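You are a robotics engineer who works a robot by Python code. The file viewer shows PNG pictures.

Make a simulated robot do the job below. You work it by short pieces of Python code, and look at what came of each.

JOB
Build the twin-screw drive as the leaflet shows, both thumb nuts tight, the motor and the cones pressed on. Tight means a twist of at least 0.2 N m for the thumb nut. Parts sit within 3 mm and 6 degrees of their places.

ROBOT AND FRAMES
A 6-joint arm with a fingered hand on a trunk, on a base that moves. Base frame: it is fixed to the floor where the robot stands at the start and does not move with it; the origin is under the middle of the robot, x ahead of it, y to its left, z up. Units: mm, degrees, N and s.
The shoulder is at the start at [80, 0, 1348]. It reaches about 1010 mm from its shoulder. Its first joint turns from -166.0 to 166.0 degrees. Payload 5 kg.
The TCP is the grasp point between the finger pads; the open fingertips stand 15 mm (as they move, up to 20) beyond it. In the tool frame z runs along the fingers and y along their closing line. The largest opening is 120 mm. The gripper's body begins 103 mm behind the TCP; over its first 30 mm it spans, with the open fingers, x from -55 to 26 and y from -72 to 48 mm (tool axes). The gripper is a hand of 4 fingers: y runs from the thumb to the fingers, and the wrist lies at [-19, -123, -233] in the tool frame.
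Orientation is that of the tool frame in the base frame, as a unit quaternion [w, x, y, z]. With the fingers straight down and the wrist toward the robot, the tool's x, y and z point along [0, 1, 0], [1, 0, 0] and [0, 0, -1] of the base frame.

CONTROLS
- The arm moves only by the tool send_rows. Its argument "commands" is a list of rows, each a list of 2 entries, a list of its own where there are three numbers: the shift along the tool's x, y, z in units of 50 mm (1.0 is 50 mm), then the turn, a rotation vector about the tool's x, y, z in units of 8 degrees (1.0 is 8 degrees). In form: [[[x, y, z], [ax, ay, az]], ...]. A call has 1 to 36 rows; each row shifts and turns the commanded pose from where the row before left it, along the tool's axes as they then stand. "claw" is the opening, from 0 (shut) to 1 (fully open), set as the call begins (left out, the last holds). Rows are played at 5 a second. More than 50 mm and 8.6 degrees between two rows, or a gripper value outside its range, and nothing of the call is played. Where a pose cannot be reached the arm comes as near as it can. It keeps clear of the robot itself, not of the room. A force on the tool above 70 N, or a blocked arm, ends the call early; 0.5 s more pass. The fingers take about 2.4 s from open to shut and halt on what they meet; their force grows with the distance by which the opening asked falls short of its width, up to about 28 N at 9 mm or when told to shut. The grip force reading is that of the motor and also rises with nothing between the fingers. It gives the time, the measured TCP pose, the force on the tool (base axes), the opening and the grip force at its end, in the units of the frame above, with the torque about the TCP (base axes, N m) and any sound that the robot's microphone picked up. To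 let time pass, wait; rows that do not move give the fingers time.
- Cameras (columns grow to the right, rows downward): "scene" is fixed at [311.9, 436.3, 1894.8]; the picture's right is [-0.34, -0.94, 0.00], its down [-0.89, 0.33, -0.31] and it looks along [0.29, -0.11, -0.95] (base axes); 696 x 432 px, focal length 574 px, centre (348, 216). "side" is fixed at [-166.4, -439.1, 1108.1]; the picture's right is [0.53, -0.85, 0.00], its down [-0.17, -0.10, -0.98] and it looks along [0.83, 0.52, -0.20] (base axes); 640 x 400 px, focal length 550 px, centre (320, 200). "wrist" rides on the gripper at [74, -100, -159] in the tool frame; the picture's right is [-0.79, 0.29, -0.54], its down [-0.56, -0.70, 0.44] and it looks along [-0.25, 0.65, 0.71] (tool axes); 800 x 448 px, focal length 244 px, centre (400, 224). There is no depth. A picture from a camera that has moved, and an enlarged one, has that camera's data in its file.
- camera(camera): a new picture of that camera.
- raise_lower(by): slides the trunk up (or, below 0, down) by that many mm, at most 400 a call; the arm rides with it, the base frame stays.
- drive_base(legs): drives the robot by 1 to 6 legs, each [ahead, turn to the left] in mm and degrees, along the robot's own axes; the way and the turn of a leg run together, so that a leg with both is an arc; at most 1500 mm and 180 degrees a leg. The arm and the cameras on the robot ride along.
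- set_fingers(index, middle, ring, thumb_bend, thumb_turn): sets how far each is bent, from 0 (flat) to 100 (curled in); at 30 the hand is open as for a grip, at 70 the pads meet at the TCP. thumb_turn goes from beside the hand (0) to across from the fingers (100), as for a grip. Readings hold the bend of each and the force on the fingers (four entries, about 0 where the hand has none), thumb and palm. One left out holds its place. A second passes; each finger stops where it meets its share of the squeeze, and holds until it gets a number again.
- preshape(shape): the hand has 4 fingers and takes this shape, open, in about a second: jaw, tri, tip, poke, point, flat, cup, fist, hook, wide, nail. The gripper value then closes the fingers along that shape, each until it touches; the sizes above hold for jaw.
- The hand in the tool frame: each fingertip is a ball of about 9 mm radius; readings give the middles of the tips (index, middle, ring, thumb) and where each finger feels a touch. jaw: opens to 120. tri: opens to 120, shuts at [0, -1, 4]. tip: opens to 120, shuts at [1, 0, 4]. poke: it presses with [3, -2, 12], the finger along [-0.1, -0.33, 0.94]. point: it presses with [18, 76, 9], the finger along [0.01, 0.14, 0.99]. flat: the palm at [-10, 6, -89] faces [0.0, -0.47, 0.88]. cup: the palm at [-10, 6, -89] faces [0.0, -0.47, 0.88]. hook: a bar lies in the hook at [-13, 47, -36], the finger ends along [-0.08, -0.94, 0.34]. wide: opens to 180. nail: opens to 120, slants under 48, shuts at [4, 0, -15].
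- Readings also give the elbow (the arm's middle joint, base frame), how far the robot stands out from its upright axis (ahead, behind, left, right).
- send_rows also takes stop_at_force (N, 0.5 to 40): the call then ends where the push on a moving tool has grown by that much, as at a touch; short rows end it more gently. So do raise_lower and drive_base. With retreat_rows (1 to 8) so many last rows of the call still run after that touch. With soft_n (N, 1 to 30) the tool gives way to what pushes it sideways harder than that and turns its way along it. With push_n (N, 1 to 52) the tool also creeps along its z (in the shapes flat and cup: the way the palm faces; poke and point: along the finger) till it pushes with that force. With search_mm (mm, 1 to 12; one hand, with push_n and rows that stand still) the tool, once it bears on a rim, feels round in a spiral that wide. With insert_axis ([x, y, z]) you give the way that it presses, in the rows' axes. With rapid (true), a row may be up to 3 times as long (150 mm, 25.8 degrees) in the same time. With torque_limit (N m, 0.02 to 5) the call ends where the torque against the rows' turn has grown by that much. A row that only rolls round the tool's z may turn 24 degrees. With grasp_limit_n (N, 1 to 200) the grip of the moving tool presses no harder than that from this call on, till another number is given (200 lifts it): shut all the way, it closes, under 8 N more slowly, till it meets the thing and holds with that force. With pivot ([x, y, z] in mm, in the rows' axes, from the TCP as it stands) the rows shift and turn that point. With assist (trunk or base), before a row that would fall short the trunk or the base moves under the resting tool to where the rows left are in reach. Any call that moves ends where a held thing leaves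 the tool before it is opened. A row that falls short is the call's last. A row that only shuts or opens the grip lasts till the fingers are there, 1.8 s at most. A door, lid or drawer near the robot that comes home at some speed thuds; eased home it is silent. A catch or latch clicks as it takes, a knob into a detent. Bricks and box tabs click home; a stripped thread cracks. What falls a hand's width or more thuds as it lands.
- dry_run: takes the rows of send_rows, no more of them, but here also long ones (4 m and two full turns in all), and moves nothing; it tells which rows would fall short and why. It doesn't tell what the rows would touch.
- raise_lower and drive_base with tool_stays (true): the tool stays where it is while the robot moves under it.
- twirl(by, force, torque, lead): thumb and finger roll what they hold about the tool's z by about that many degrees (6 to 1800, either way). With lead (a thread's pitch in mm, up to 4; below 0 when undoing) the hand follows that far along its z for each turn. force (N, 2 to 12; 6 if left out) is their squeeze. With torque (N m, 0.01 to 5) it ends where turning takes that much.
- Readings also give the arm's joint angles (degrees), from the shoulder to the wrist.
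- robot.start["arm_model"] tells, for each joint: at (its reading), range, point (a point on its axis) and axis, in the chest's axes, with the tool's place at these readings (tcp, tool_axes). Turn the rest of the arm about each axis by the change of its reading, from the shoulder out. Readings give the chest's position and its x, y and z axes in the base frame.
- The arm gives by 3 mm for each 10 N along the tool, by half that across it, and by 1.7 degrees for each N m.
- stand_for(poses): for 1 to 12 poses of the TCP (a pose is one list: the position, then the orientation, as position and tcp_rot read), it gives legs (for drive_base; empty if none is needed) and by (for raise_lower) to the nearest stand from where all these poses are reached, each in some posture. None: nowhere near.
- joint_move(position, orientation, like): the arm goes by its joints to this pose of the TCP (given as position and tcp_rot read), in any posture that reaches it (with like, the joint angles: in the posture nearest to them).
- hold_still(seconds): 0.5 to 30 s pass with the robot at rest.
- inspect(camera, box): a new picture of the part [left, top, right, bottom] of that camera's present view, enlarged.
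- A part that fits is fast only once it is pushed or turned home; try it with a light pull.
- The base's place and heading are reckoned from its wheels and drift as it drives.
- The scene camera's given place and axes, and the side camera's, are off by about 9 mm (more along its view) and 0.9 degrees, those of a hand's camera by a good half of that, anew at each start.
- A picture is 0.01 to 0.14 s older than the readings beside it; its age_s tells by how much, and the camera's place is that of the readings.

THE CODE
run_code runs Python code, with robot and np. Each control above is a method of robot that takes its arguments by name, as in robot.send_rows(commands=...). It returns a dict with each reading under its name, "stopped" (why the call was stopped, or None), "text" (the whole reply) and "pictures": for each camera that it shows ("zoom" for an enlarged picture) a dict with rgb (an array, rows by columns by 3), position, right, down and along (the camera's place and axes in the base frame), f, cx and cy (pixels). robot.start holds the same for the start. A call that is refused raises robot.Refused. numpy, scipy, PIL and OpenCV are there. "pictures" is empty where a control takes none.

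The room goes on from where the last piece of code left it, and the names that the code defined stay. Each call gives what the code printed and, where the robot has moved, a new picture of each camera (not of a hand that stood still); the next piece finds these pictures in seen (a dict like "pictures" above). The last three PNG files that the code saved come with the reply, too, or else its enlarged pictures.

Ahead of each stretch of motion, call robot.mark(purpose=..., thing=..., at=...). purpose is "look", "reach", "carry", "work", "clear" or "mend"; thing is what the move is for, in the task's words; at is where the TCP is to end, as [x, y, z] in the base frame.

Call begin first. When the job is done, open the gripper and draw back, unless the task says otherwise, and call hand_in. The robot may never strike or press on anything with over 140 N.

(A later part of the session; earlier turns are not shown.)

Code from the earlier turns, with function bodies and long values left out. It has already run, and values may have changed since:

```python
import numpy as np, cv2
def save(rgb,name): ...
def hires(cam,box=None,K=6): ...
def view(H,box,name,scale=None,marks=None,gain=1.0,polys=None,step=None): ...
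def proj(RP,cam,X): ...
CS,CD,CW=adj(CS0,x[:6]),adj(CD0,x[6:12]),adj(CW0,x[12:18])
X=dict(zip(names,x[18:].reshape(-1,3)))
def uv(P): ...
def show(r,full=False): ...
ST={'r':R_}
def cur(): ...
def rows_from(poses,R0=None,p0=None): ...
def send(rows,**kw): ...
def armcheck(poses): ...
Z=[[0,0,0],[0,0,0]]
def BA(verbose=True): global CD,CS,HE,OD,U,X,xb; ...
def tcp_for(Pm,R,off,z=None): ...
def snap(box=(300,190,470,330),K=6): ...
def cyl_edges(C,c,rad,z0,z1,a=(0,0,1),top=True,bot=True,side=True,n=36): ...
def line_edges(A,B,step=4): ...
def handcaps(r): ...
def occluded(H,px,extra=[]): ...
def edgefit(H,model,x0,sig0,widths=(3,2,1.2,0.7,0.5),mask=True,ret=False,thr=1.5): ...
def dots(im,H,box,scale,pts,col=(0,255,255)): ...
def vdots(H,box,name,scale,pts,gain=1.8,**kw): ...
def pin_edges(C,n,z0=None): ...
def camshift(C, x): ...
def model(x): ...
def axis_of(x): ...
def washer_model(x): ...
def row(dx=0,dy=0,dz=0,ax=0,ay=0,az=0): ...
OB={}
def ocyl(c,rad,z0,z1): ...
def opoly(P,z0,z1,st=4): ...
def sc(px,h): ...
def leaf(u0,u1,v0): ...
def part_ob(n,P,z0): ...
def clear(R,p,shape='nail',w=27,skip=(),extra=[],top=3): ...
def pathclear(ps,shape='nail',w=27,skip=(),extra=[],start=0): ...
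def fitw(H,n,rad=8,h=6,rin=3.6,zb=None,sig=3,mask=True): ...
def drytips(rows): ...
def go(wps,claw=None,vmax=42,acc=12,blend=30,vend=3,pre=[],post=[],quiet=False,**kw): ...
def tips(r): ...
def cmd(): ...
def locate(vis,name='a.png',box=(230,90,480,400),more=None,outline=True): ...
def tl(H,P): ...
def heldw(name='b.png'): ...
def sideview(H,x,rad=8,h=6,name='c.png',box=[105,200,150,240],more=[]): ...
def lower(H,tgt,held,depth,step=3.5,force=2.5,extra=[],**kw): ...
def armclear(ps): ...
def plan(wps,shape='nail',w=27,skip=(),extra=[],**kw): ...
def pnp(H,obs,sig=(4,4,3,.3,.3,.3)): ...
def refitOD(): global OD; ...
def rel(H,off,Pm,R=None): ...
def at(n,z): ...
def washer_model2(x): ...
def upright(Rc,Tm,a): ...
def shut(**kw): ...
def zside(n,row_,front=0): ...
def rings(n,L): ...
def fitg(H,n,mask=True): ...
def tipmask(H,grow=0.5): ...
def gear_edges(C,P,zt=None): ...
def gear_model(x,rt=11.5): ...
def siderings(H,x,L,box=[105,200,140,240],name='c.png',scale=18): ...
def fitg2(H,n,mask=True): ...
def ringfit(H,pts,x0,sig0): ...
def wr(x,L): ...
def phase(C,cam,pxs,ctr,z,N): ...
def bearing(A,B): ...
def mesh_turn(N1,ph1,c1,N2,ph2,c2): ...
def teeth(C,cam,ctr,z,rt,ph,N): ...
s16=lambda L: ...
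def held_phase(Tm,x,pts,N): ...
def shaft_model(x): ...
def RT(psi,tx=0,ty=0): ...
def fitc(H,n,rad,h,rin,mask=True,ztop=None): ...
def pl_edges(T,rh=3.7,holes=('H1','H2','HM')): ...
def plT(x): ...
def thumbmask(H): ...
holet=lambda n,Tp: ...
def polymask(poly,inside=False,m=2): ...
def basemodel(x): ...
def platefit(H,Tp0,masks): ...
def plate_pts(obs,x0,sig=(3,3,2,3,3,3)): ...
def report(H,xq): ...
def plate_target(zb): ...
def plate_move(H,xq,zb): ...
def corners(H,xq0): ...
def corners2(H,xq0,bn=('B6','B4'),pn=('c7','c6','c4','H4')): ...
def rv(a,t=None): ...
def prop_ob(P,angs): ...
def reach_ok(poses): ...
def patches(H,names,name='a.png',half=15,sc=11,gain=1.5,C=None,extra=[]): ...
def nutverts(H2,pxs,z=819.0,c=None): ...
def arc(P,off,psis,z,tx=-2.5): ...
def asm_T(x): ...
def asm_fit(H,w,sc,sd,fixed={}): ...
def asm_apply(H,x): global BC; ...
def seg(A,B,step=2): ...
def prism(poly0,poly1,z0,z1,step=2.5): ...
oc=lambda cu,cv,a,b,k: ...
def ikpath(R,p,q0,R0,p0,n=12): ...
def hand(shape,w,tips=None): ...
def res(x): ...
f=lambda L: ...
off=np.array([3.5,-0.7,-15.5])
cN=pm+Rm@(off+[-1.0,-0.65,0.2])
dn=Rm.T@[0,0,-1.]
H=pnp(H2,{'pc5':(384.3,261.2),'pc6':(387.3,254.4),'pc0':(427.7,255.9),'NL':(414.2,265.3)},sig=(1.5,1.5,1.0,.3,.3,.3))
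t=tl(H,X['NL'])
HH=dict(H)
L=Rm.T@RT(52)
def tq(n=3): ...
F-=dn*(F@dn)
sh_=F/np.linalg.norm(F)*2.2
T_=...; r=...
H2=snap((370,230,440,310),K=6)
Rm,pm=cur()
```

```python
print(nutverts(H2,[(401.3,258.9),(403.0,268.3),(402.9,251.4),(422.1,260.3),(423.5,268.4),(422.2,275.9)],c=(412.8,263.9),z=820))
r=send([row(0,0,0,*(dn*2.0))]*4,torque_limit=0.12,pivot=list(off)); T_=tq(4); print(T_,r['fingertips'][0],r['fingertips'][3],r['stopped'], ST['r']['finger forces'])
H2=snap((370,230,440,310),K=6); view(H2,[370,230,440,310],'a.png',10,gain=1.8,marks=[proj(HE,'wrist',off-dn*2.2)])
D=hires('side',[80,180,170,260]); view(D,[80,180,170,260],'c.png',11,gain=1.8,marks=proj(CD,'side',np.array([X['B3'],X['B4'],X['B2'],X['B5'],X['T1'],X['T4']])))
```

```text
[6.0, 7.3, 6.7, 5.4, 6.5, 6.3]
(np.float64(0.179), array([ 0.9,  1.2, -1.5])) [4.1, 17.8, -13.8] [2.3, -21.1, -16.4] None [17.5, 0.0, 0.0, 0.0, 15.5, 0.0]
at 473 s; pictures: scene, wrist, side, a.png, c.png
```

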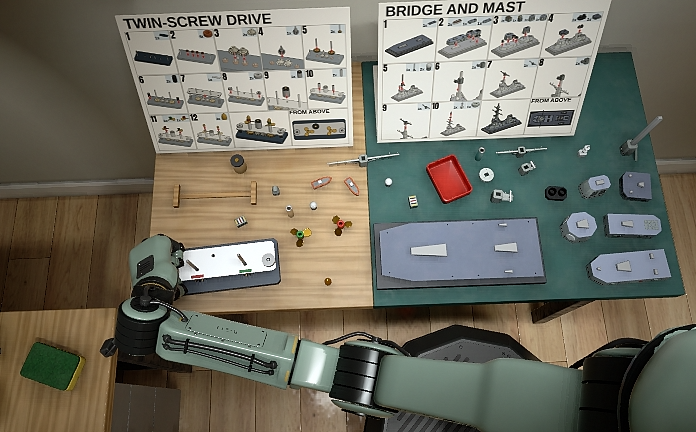

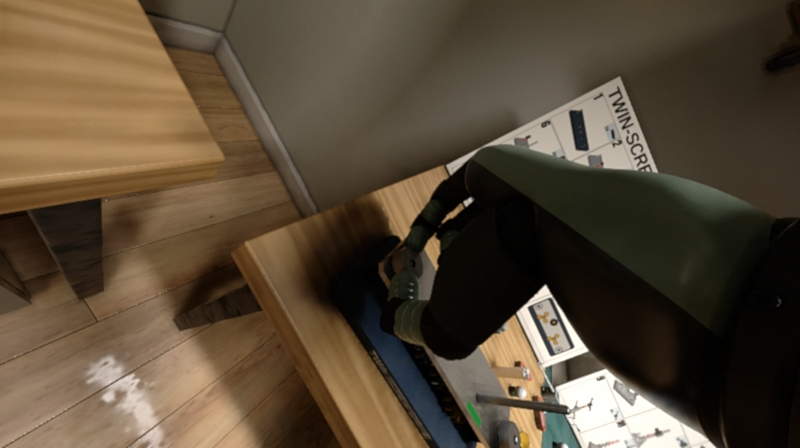

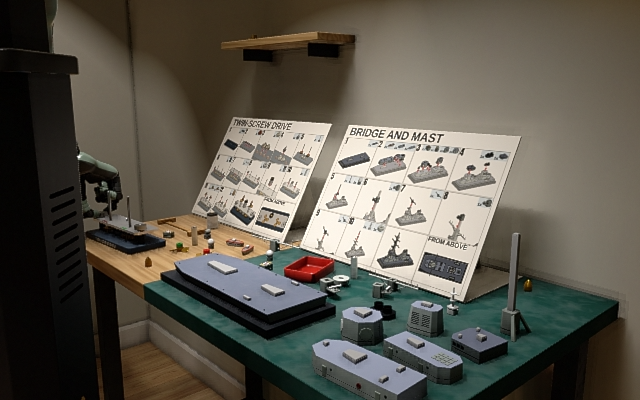

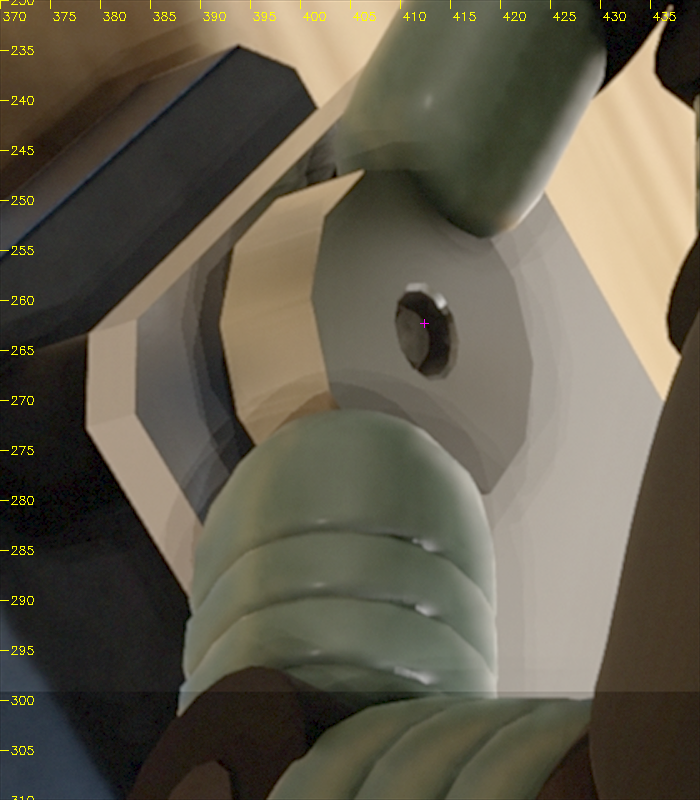

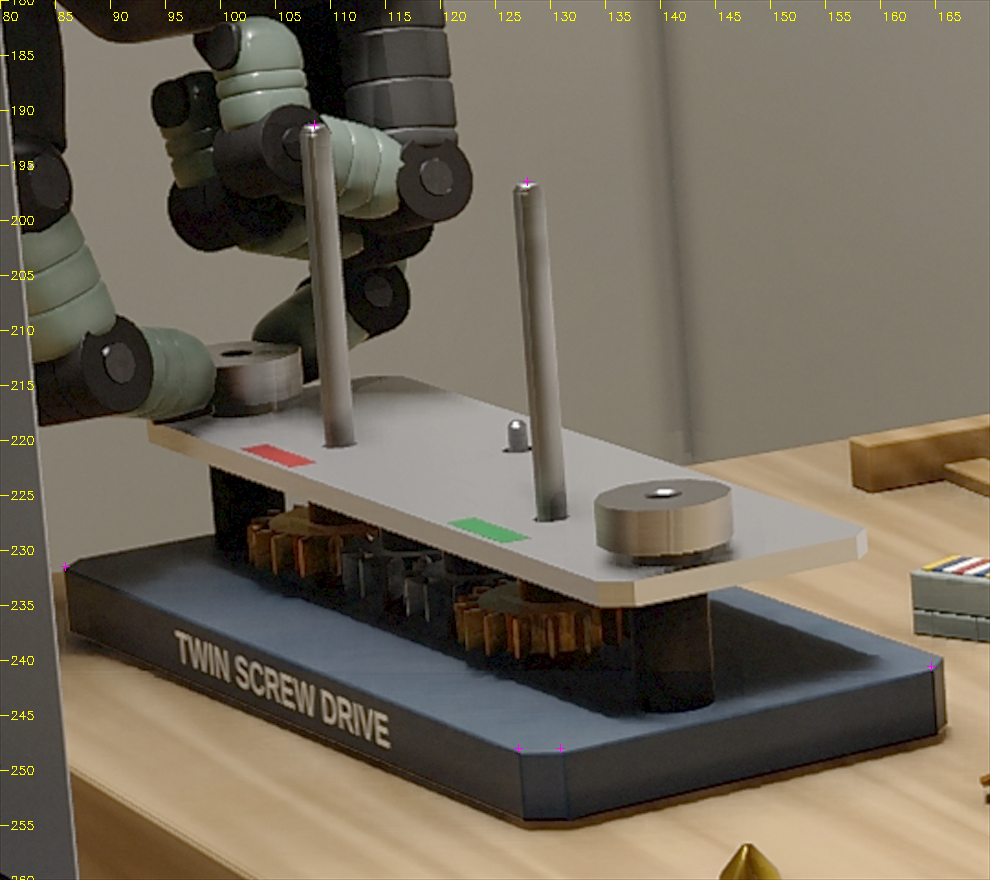

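```python
pv=[(401.1,259.8),(402.5,251.6),(406.4,246.9),(421.4,258.5),(423.2,266.2),(422.3,273.9),(418.7,279.3)]
ph=nutverts(H2,pv,c=(412.6,263.2),z=820); print(ph)
def corner_in_hand(ph,psi):
    d=np.array([np.cos(np.radians(ph)),np.sin(np.radians(ph)),0])@OD[0]@RT(psi); return 75+(np.degrees(np.arctan2(d[1],d[0]))-75)%30
print('R start',corner_in_hand(22.4,29.4),'R driving',corner_in_hand(14.4,4.4),corner_in_hand(28.4,-11.6),'R slipped',corner_in_hand(22.1,-27.6))
print('L',corner_in_hand(14.3,69.5),corner_in_hand(14,52),corner_in_hand(13.9,48.4),corner_in_hand(6.3,33.4),corner_in_hand(np.mean(ph),25.4))
print([(s,round(corner_in_hand(np.mean(ph),s))) for s in range(54,72,2)])
H=pnp(H2,{'pc5':(383.5,271.0),'pc6':(383.5,262.0),'B7':(393.8,234.5),'B0':(399.6,236.9),'NL':(412.6,263.2)},sig=(1.5,1.5,1.0,.3,.3,.3)); H['cmd']=cmd(); Rm,pm=cur()
t=tl(H,X['NL']); print((t-off)@(Rm.T@RT(25.4)),'lag',(pm-H['cmd'][1])@RT(25.4), pm+Rm@off-cN)
```

```text
[3.6, 2.5, 2.7, 1.9, 4.0, 3.9, 2.6]
R start 79.74580809316146 R driving 92.74580809316144 92.74580809316146 R slipped 83.04580809316144
L 97.94580809316145 80.74580809316144 77.24580809316143 99.84580809316145 95.11723666459001
[(54, 94), (56, 96), (58, 98), (60, 100), (62, 102), (64, 104), (66, 76), (68, 78), (70, 80)]
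  pnp [ 1.06 -0.23 -0.01 -0.22 -0.21  0.33] [ 0.1  0.5  0.2  0.1  0.  -0.1  0.1  0.  -0.5 -0.5]
[ 0.11 -0.3  -2.07] lag [-0.6  -0.18  0.76] [-0.23  0.44 -2.02]
at 473 s; pictures: scene, wrist, side
```

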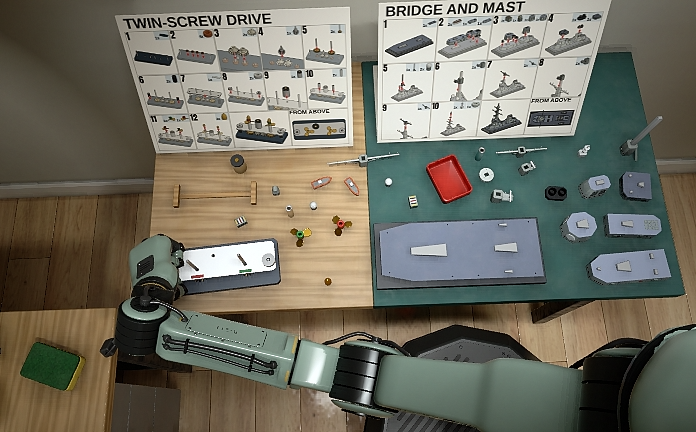

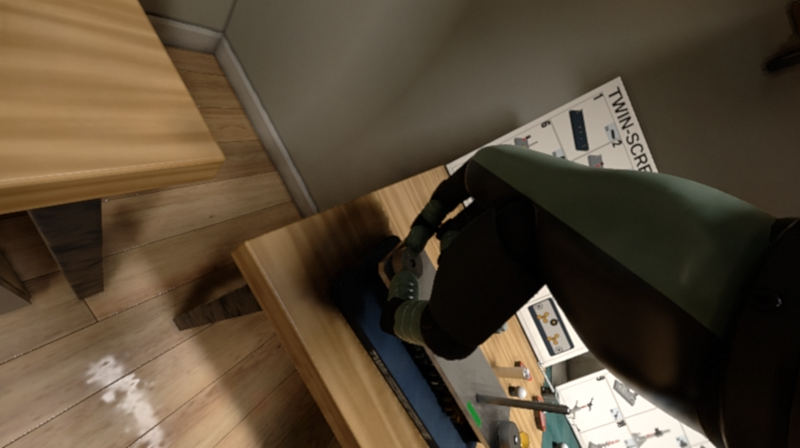

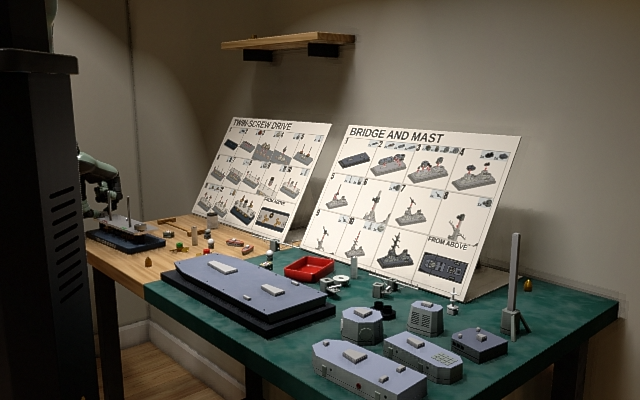

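```python
cN=pm+Rm@off+RT(25.4)@[0.1,-0.3,0]; CM=H['cmd']
ps=[(RT(s,-2.5,-14),cN-RT(s,-2.5,-14)@off) for s in (29,36,44,52,59,64,66)]
r=send([Z]+rows_from(ps,*CM),claw=32/120); show(r); tips(r)
Rm,pm=cur(); print((pm+Rm@off-cN)@RT(66)); dn=Rm.T@[0,0,-1.]
H2=snap((370,230,440,310),K=6); view(H2,[370,230,440,310],'a.png',10,gain=1.8,marks=[proj(HE,'wrist',off-dn*2.2)])
```

```text
t 475.8 uvz [837.46 439.6  804.1 ] F [0.5, 0.6, -0.4] M [0.02, -0.02, -0.01] w 32.4 gf 0.0 stopped None
  tips [2.9, 25.4, -14.8] [3.0, -25.8, -16.8] touch None ff [0.0, 0.0, 0.0, 0.0, 0.1, 0.0]
[-0.74  0.01 -1.31]
at 476 s; pictures: scene, wrist, side, a.png
```

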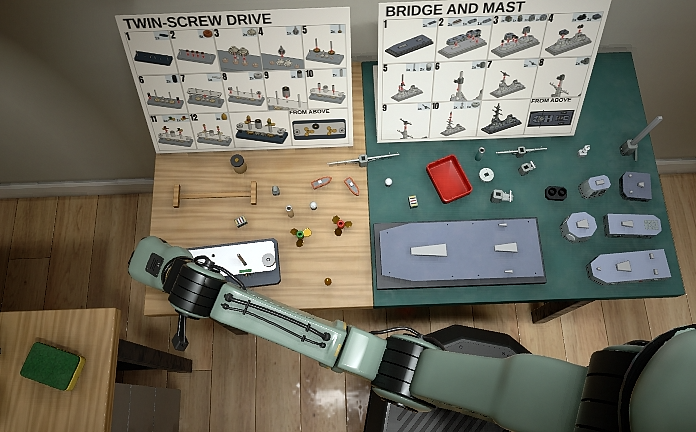

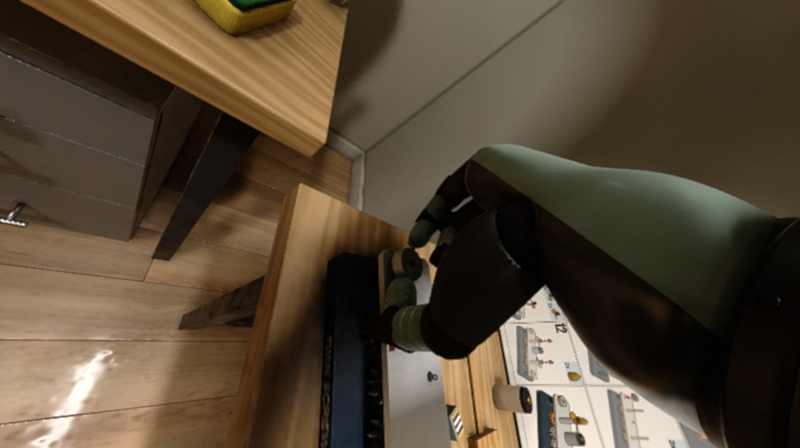

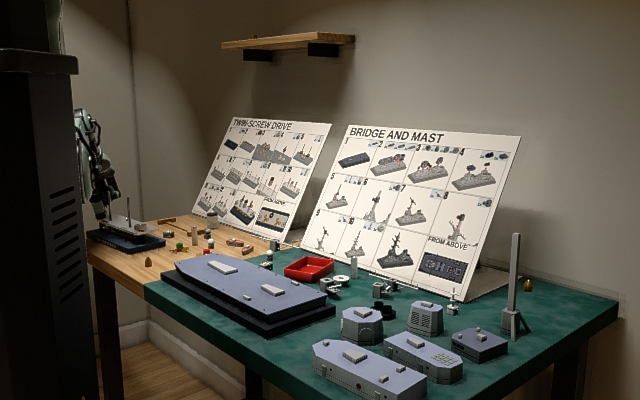

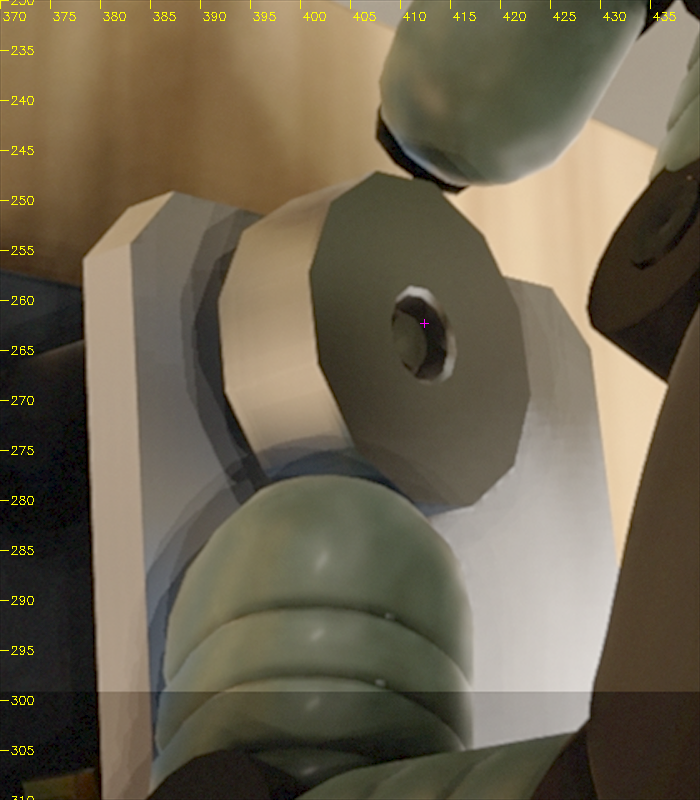

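```python
print(nutverts(H2,[(400.9,257.0),(401.8,266.2),(403.0,250.2),(407.5,247.2),(421.9,261.2),(423.0,269.3),(421.4,276.4),(417.3,280.6)],c=(412.2,263.4),z=820))
r=send([row(*(dn*0.7))]); r=shut(grasp_limit_n=18); r=send([Z]); show(r); tips(r)
def ok(r): ft=np.array(r['fingertips']); return abs(ft[0,0]-4.3)<2.6 and abs(ft[3,0]-3)<2.6 and r['grip_width']>16.5
if ok(r):
    r=send([Z,Z],claw=0,grasp_limit_n=22); show(r); tips(r)
if ok(r):
    T_=tq(2); print(T_)
    for i,st in enumerate((9,5,5,5)):
        Rm,pm=cur(); F=Rm.T@T_[1]; F-=dn*(F@dn); sh_=F*0.2 if np.linalg.norm(F)>3 else np.zeros(3)
        n=int(np.ceil(st/2.5)); r=send([row(*(sh_/n),*(dn*st/n))]*n,torque_limit=0.3 if i==0 else 0.12,pivot=list(off)); T_=tq(2); print(i,T_,r['fingertips'][0],r['fingertips'][3],r['stopped'])
        if not ok(r) or T_[0]>0.285 or np.linalg.norm(T_[1])>8: break
H2=snap((370,230,440,310),K=6); view(H2,[370,230,440,310],'a.png',10,gain=1.8,marks=[proj(HE,'wrist',off-dn*2.2)])
```

```text
[3.5, 4.5, 4.4, 4.9, 3.2, 4.3, 5.0, 5.5]
t 477.7 uvz [837.75 439.51 801.5 ] F [0.2, 0.6, 0.1] M [0.03, -0.05, 0.04] w 20.2 gf 17.7 stopped None
  tips [4.0, 17.6, -15.0] [2.7, -19.8, -16.6] touch [[2.6, 11.5, -13.1], -, -, [3.3, -12.8, -17.1]] ff [14.5, 0.0, 0.0, 0.0, 14.1, 0.0]
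t 478.4 uvz [837.75 439.51 801.5 ] F [0.3, 0.0, 0.3] M [0.0, 0.0, 0.05] w 19.7 gf 18.1 stopped None
  tips [4.0, 17.6, -15.0] [2.7, -19.8, -16.6] touch [[2.5, 12.5, -13.2], -, -, [2.6, -13.1, -17.2]] ff [14.8, 0.0, 0.0, 0.0, 14.4, 0.0]
t 479.0 uvz [837.87 439.58 801.6 ] F [0.9, 0.0, 0.1] M [0.04, -0.04, 0.03] w 19.4 gf 21.5 stopped None
  tips [4.0, 17.6, -15.0] [2.7, -19.8, -16.6] touch [[3.8, 12.3, -12.1], -, -, [3.2, -12.6, -17.2]] ff [19.8, 0.0, 0.1, 0.1, 19.4, 0.0]
(np.float64(0.043), array([0.6, 0.2, 0. ]))
0 (np.float64(0.122), array([0.2, 0.2, 0.2])) [4.0, 17.6, -15.0] [1.5, -19.4, -16.6] None
1 (np.float64(0.256), array([1.2, 1.9, 0.6])) [4.7, 16.8, -15.5] [1.5, -19.4, -16.6] None
2 (np.float64(0.018), array([-2. ,  6.2, -0.2])) [6.3, 14.2, -15.3] [3.9, -17.7, -18.2] None
at 483 s; pictures: scene, wrist, side, a.png
```

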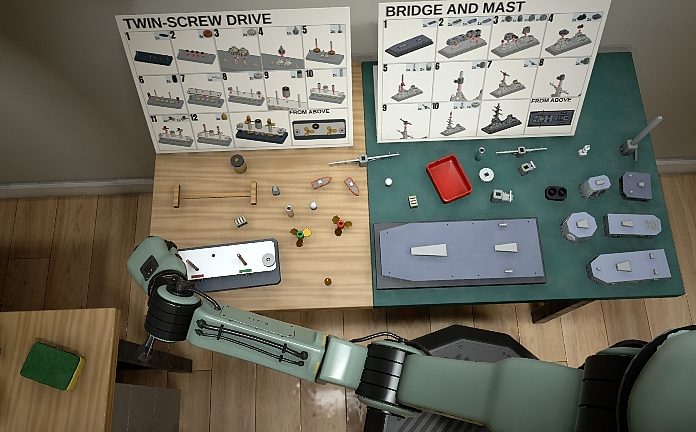

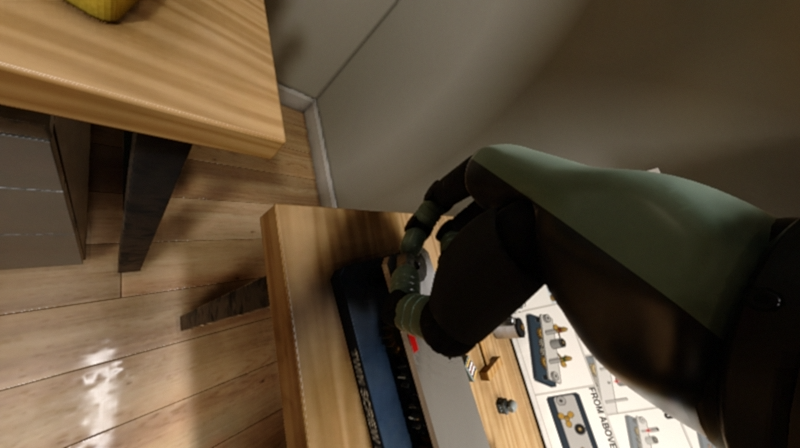

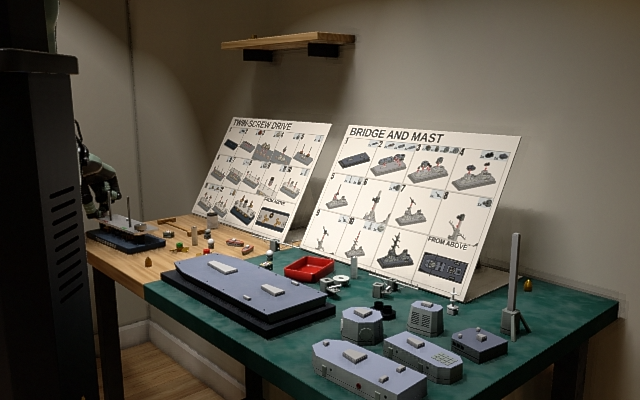

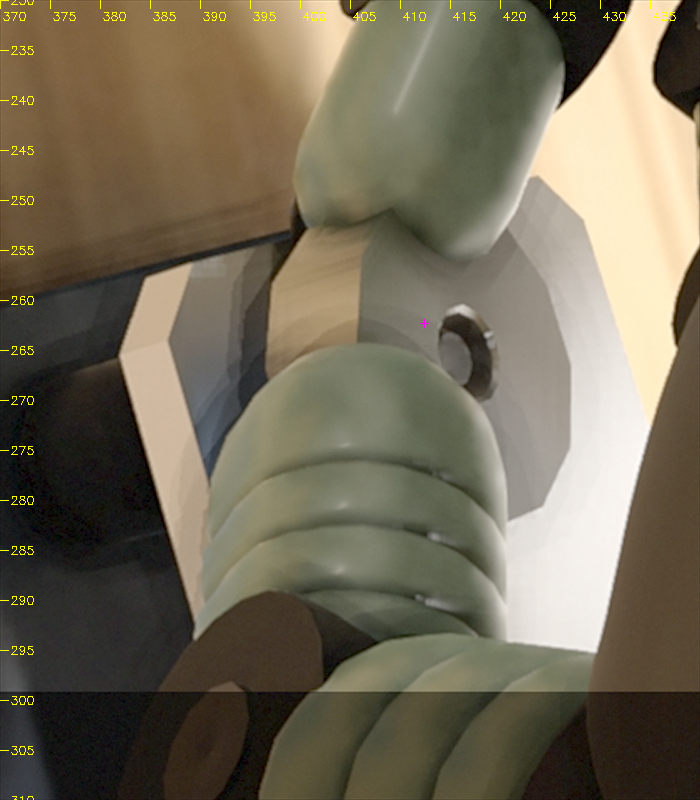

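```python
r=send([Z],claw=34/120,grasp_limit_n=7); show(r); tips(r)
H2=snap((370,230,440,310),K=6); view(H2,[370,230,440,310],'a.png',10,gain=1.8)
D=hires('side',[80,180,170,260]); view(D,[80,180,170,260],'c.png',11,gain=1.8,marks=proj(CD,'side',np.array([X['B3'],X['B4'],X['B2'],X['B5'],X['T1'],X['T4']])))
```

```text
t 485.6 uvz [838.27 435.16 802.9 ] F [1.0, -0.2, -0.9] M [0.0, 0.01, 0.03] w 34.7 gf 0.0 stopped None
  tips [3.1, 26.4, -15.0] [3.1, -27.3, -16.1] touch None ff [0.0, 0.0, 0.0, 0.0, 0.0, 0.1]
at 486 s; pictures: scene, wrist, side, a.png, c.png
```

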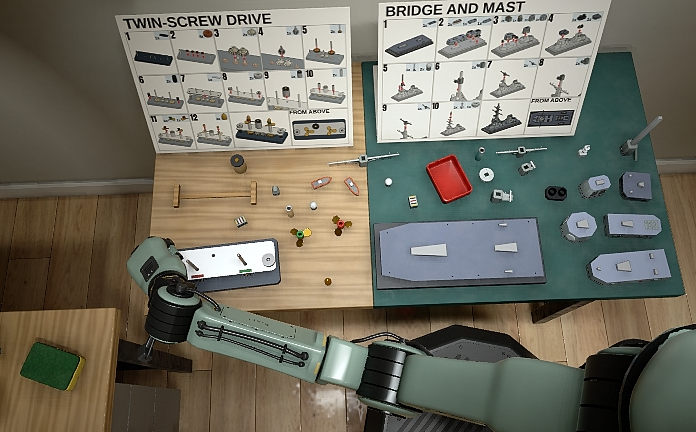

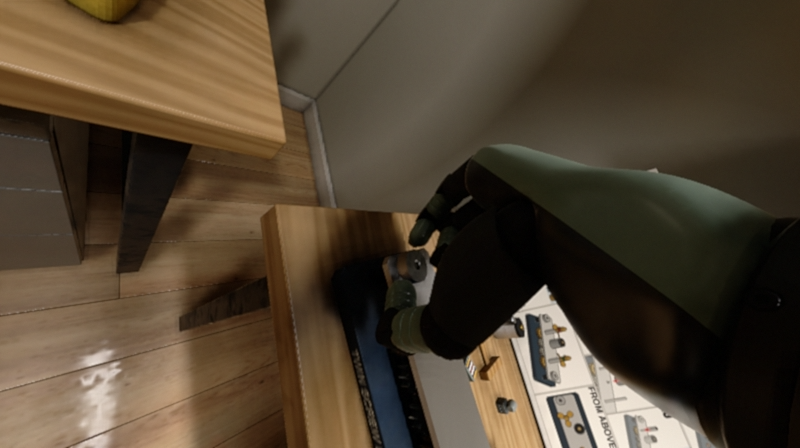

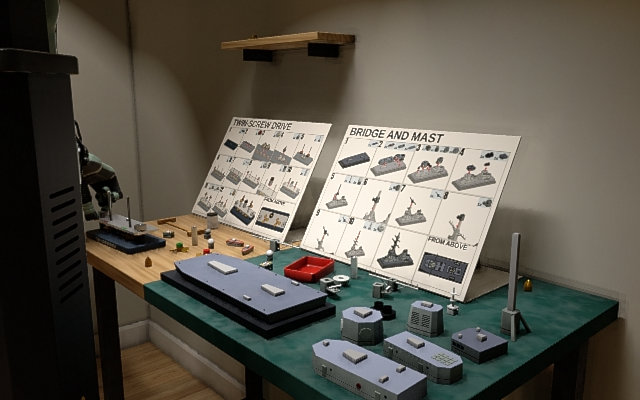

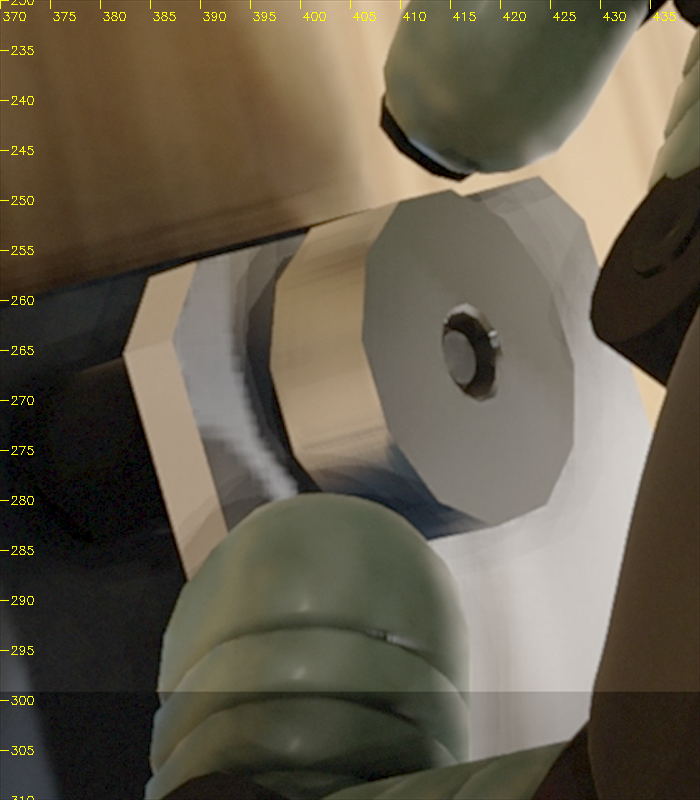

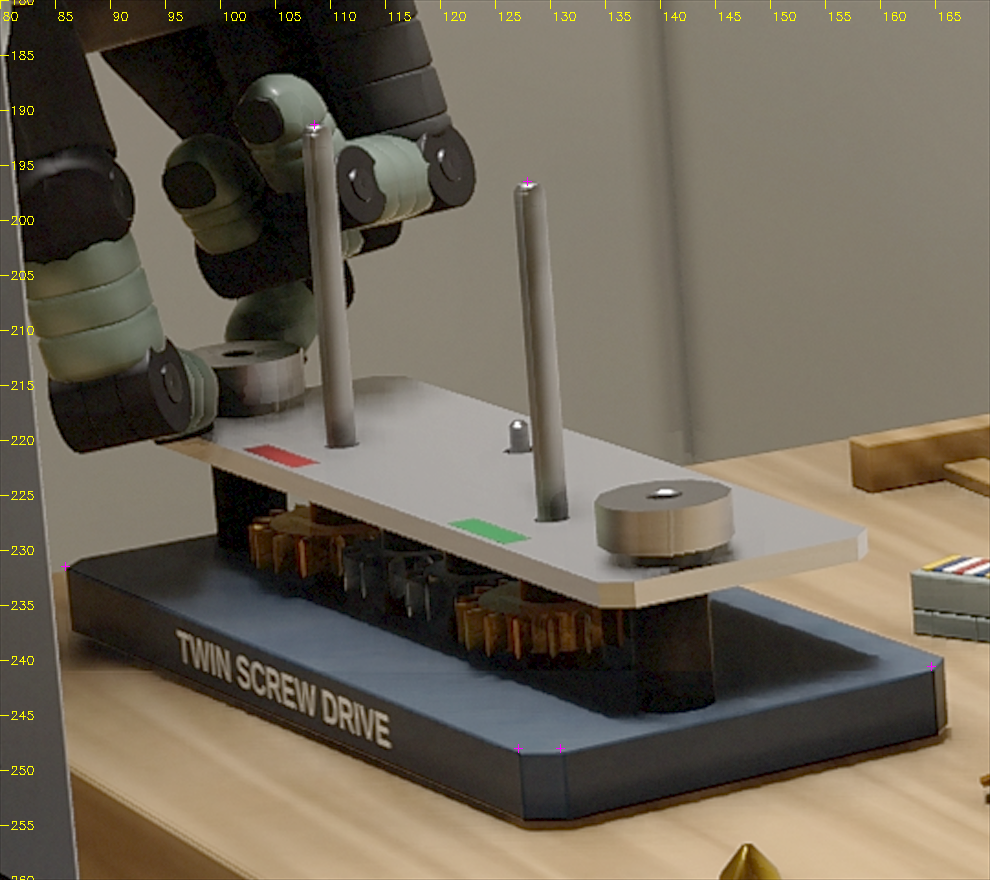

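```python
ph=nutverts(H2,[(406.6,255.8),(406.2,264.2),(408.7,273.5),(413.5,280.4),(419.4,282.7),(424.6,280.4),(427.4,274.1),(427.4,265.8),(424.6,257.8),(410.0,250.2),(415.2,248.9)],c=(417.1,265.2),z=820); print(ph,np.mean(ph))
```

```text
[2.2, 2.4, 3.1, 1.6, 1.1, 2.5, 3.3, 3.6, 3.1, 1.0, 29.7] 4.872727272727273
at 486 s; pictures: none, as the robot has not moved
```

```python
S=hires('scene',[220,140,260,180]); D=hires('side',[195,200,230,235])
save(np.hstack([view(S,[220,140,260,180],None,14,marks=proj(CS,'scene',X['motor'][None])),view(D,[195,200,230,235],None,16,gain=1.5,marks=proj(CD,'side',X['motor'][None]))]),'a.png')
X['mt']=at('motor',800.5)
for psi in (-20,-10,0,10,20,30):
    R1=RT(psi,-2.8); pg=tcp_for(X['mt'],R1,[3.5,-1,-22])+[0,0,1]; pp=tcp_for(at('PM',846.5),R1,[3.5,-1,-22])+[0,0,1]
    print(psi,clear(R1,pg,'nail',38,skip=('motor',),top=2),clear(R1,pp,'nail',38,skip=('pinion','PM'),top=3),armcheck([(R1,pp)])['margin'])
```

```text
-20 [(2.4, 'leafL', 4), (43.1, 'batten', 0)] [(6.3, 'shA', 0), (12.5, 'shB', 9), (23.6, 'plate2', 0)] 13.6
-10 [(0.6, 'leafL', 4), (38.7, 'batten', 0)] [(12.1, 'shA', 0), (14.0, 'shB', 10), (23.6, 'plate2', 0)] 18.5
0 [(-0.2, 'leafL', 4), (32.7, 'batten', 1)] [(15.9, 'shB', 10), (17.3, 'shA', 0), (23.6, 'plate2', 0)] 23.6
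10 [(0.5, 'leafL', 4), (25.1, 'batten', 1)] [(19.2, 'shB', 10), (22.0, 'shA', 0), (23.6, 'plate2', 0)] 28.7
20 [(2.5, 'leafL', 4), (18.7, 'batten', 1)] [(23.5, 'shB', 10), (23.6, 'plate2', 0), (26.5, 'shA', 0)] 33.5
30 [(5.5, 'leafL', 4), (14.3, 'batten', 1)] [(23.6, 'plate2', 0), (24.4, 'shB', 2), (28.8, 'g1', 0)] 37.8
at 486 s; pictures: a.png
```

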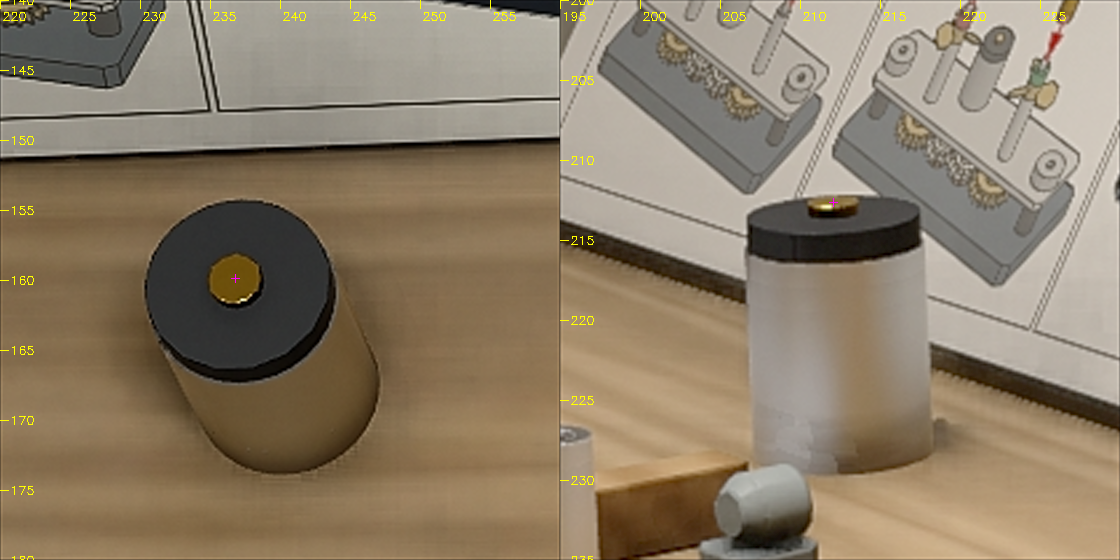

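```python
import inspect as _i
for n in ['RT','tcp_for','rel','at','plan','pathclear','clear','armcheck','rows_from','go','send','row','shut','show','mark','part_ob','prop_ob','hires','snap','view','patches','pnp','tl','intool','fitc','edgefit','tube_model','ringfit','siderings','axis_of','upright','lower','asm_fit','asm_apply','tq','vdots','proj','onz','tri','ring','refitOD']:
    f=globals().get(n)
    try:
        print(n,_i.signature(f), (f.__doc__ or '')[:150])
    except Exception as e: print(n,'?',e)
print(list(OB.keys()))
print({k:np.round(uv(v),1).tolist() for k,v in X.items() if not k.startswith('pc') and not k.startswith('B')})
```

```text
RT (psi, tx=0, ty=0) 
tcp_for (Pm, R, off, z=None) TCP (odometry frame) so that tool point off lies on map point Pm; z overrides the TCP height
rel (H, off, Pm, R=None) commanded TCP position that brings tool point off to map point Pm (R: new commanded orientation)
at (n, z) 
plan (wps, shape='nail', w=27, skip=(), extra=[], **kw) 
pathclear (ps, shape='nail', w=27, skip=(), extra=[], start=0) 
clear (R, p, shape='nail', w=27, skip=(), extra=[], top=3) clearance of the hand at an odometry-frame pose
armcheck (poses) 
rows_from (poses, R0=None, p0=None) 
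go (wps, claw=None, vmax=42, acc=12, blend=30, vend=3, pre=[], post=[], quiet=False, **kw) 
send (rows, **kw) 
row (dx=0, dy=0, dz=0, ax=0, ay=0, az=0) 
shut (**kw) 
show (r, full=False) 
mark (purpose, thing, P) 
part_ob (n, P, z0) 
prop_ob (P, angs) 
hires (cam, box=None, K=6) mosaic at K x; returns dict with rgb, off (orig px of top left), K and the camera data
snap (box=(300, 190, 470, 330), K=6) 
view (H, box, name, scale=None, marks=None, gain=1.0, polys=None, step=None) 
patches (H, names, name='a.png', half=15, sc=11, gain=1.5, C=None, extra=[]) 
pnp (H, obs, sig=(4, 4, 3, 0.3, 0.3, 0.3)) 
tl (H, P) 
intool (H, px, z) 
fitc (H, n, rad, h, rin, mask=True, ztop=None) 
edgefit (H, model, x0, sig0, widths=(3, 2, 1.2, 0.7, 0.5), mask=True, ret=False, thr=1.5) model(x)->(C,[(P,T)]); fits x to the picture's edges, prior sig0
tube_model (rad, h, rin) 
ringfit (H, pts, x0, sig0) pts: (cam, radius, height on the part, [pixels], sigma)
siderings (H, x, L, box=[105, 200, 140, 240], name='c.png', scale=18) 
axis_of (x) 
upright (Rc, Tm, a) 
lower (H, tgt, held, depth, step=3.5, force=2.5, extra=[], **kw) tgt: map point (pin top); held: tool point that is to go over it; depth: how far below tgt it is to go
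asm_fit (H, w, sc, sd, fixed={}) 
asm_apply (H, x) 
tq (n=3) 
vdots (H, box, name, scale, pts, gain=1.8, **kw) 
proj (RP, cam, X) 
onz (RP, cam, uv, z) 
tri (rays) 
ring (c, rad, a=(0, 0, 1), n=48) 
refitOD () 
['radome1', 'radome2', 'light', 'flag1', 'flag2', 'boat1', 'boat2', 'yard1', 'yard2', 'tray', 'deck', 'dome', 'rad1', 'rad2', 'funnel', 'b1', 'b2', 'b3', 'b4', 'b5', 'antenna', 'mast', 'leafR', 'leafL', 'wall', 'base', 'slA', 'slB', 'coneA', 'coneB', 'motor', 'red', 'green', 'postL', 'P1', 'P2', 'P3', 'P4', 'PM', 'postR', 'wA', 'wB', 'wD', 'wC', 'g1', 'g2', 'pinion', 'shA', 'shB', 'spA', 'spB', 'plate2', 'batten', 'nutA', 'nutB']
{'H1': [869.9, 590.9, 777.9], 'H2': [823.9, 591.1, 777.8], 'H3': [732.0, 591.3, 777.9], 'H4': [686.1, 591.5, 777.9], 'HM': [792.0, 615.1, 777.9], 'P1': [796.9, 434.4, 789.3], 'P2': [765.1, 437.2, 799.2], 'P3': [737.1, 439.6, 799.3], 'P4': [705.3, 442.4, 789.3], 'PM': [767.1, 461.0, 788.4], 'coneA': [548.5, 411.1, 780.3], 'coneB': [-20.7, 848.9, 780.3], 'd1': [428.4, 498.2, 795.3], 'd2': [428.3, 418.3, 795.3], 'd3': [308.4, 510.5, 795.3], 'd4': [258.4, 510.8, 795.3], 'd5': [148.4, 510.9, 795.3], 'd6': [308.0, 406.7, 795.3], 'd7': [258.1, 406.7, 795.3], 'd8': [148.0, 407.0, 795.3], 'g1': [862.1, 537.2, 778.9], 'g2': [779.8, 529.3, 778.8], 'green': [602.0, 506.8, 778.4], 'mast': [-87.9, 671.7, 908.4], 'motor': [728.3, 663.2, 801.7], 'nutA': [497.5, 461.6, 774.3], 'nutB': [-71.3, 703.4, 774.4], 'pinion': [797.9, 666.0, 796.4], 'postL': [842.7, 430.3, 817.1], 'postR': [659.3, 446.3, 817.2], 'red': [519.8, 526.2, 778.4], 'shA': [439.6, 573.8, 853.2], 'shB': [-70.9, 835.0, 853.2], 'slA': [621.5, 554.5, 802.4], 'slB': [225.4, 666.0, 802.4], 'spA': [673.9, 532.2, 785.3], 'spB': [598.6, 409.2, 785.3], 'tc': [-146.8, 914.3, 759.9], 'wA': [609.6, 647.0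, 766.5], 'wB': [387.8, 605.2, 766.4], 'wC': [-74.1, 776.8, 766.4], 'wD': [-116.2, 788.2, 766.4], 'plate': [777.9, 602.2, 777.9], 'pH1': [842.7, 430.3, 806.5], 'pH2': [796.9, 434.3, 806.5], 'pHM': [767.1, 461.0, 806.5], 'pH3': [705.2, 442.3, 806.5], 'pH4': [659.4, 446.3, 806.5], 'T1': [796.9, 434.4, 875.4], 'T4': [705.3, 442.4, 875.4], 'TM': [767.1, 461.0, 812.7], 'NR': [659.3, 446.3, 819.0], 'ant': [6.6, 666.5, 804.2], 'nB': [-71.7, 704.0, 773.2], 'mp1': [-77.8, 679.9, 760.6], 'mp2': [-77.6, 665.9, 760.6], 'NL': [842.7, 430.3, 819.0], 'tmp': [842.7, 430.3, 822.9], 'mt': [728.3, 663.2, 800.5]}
at 486 s; pictures: none, as the robot has not moved
```

```python
from PIL import Image
r=robot.camera(camera='scene'); Image.fromarray(r['pictures']['scene']['rgb']).resize((1392,864),Image.LANCZOS).save('a.png')
r=robot.camera(camera='side'); Image.fromarray(r['pictures']['side']['rgb']).resize((1280,800),Image.LANCZOS).save('b.png')
r=robot.camera(camera='wrist'); Image.fromarray(r['pictures']['wrist']['rgb']).resize((1600,896),Image.LANCZOS).save('c.png')
```

```text
at 486 s; pictures: a.png, b.png, c.png
```

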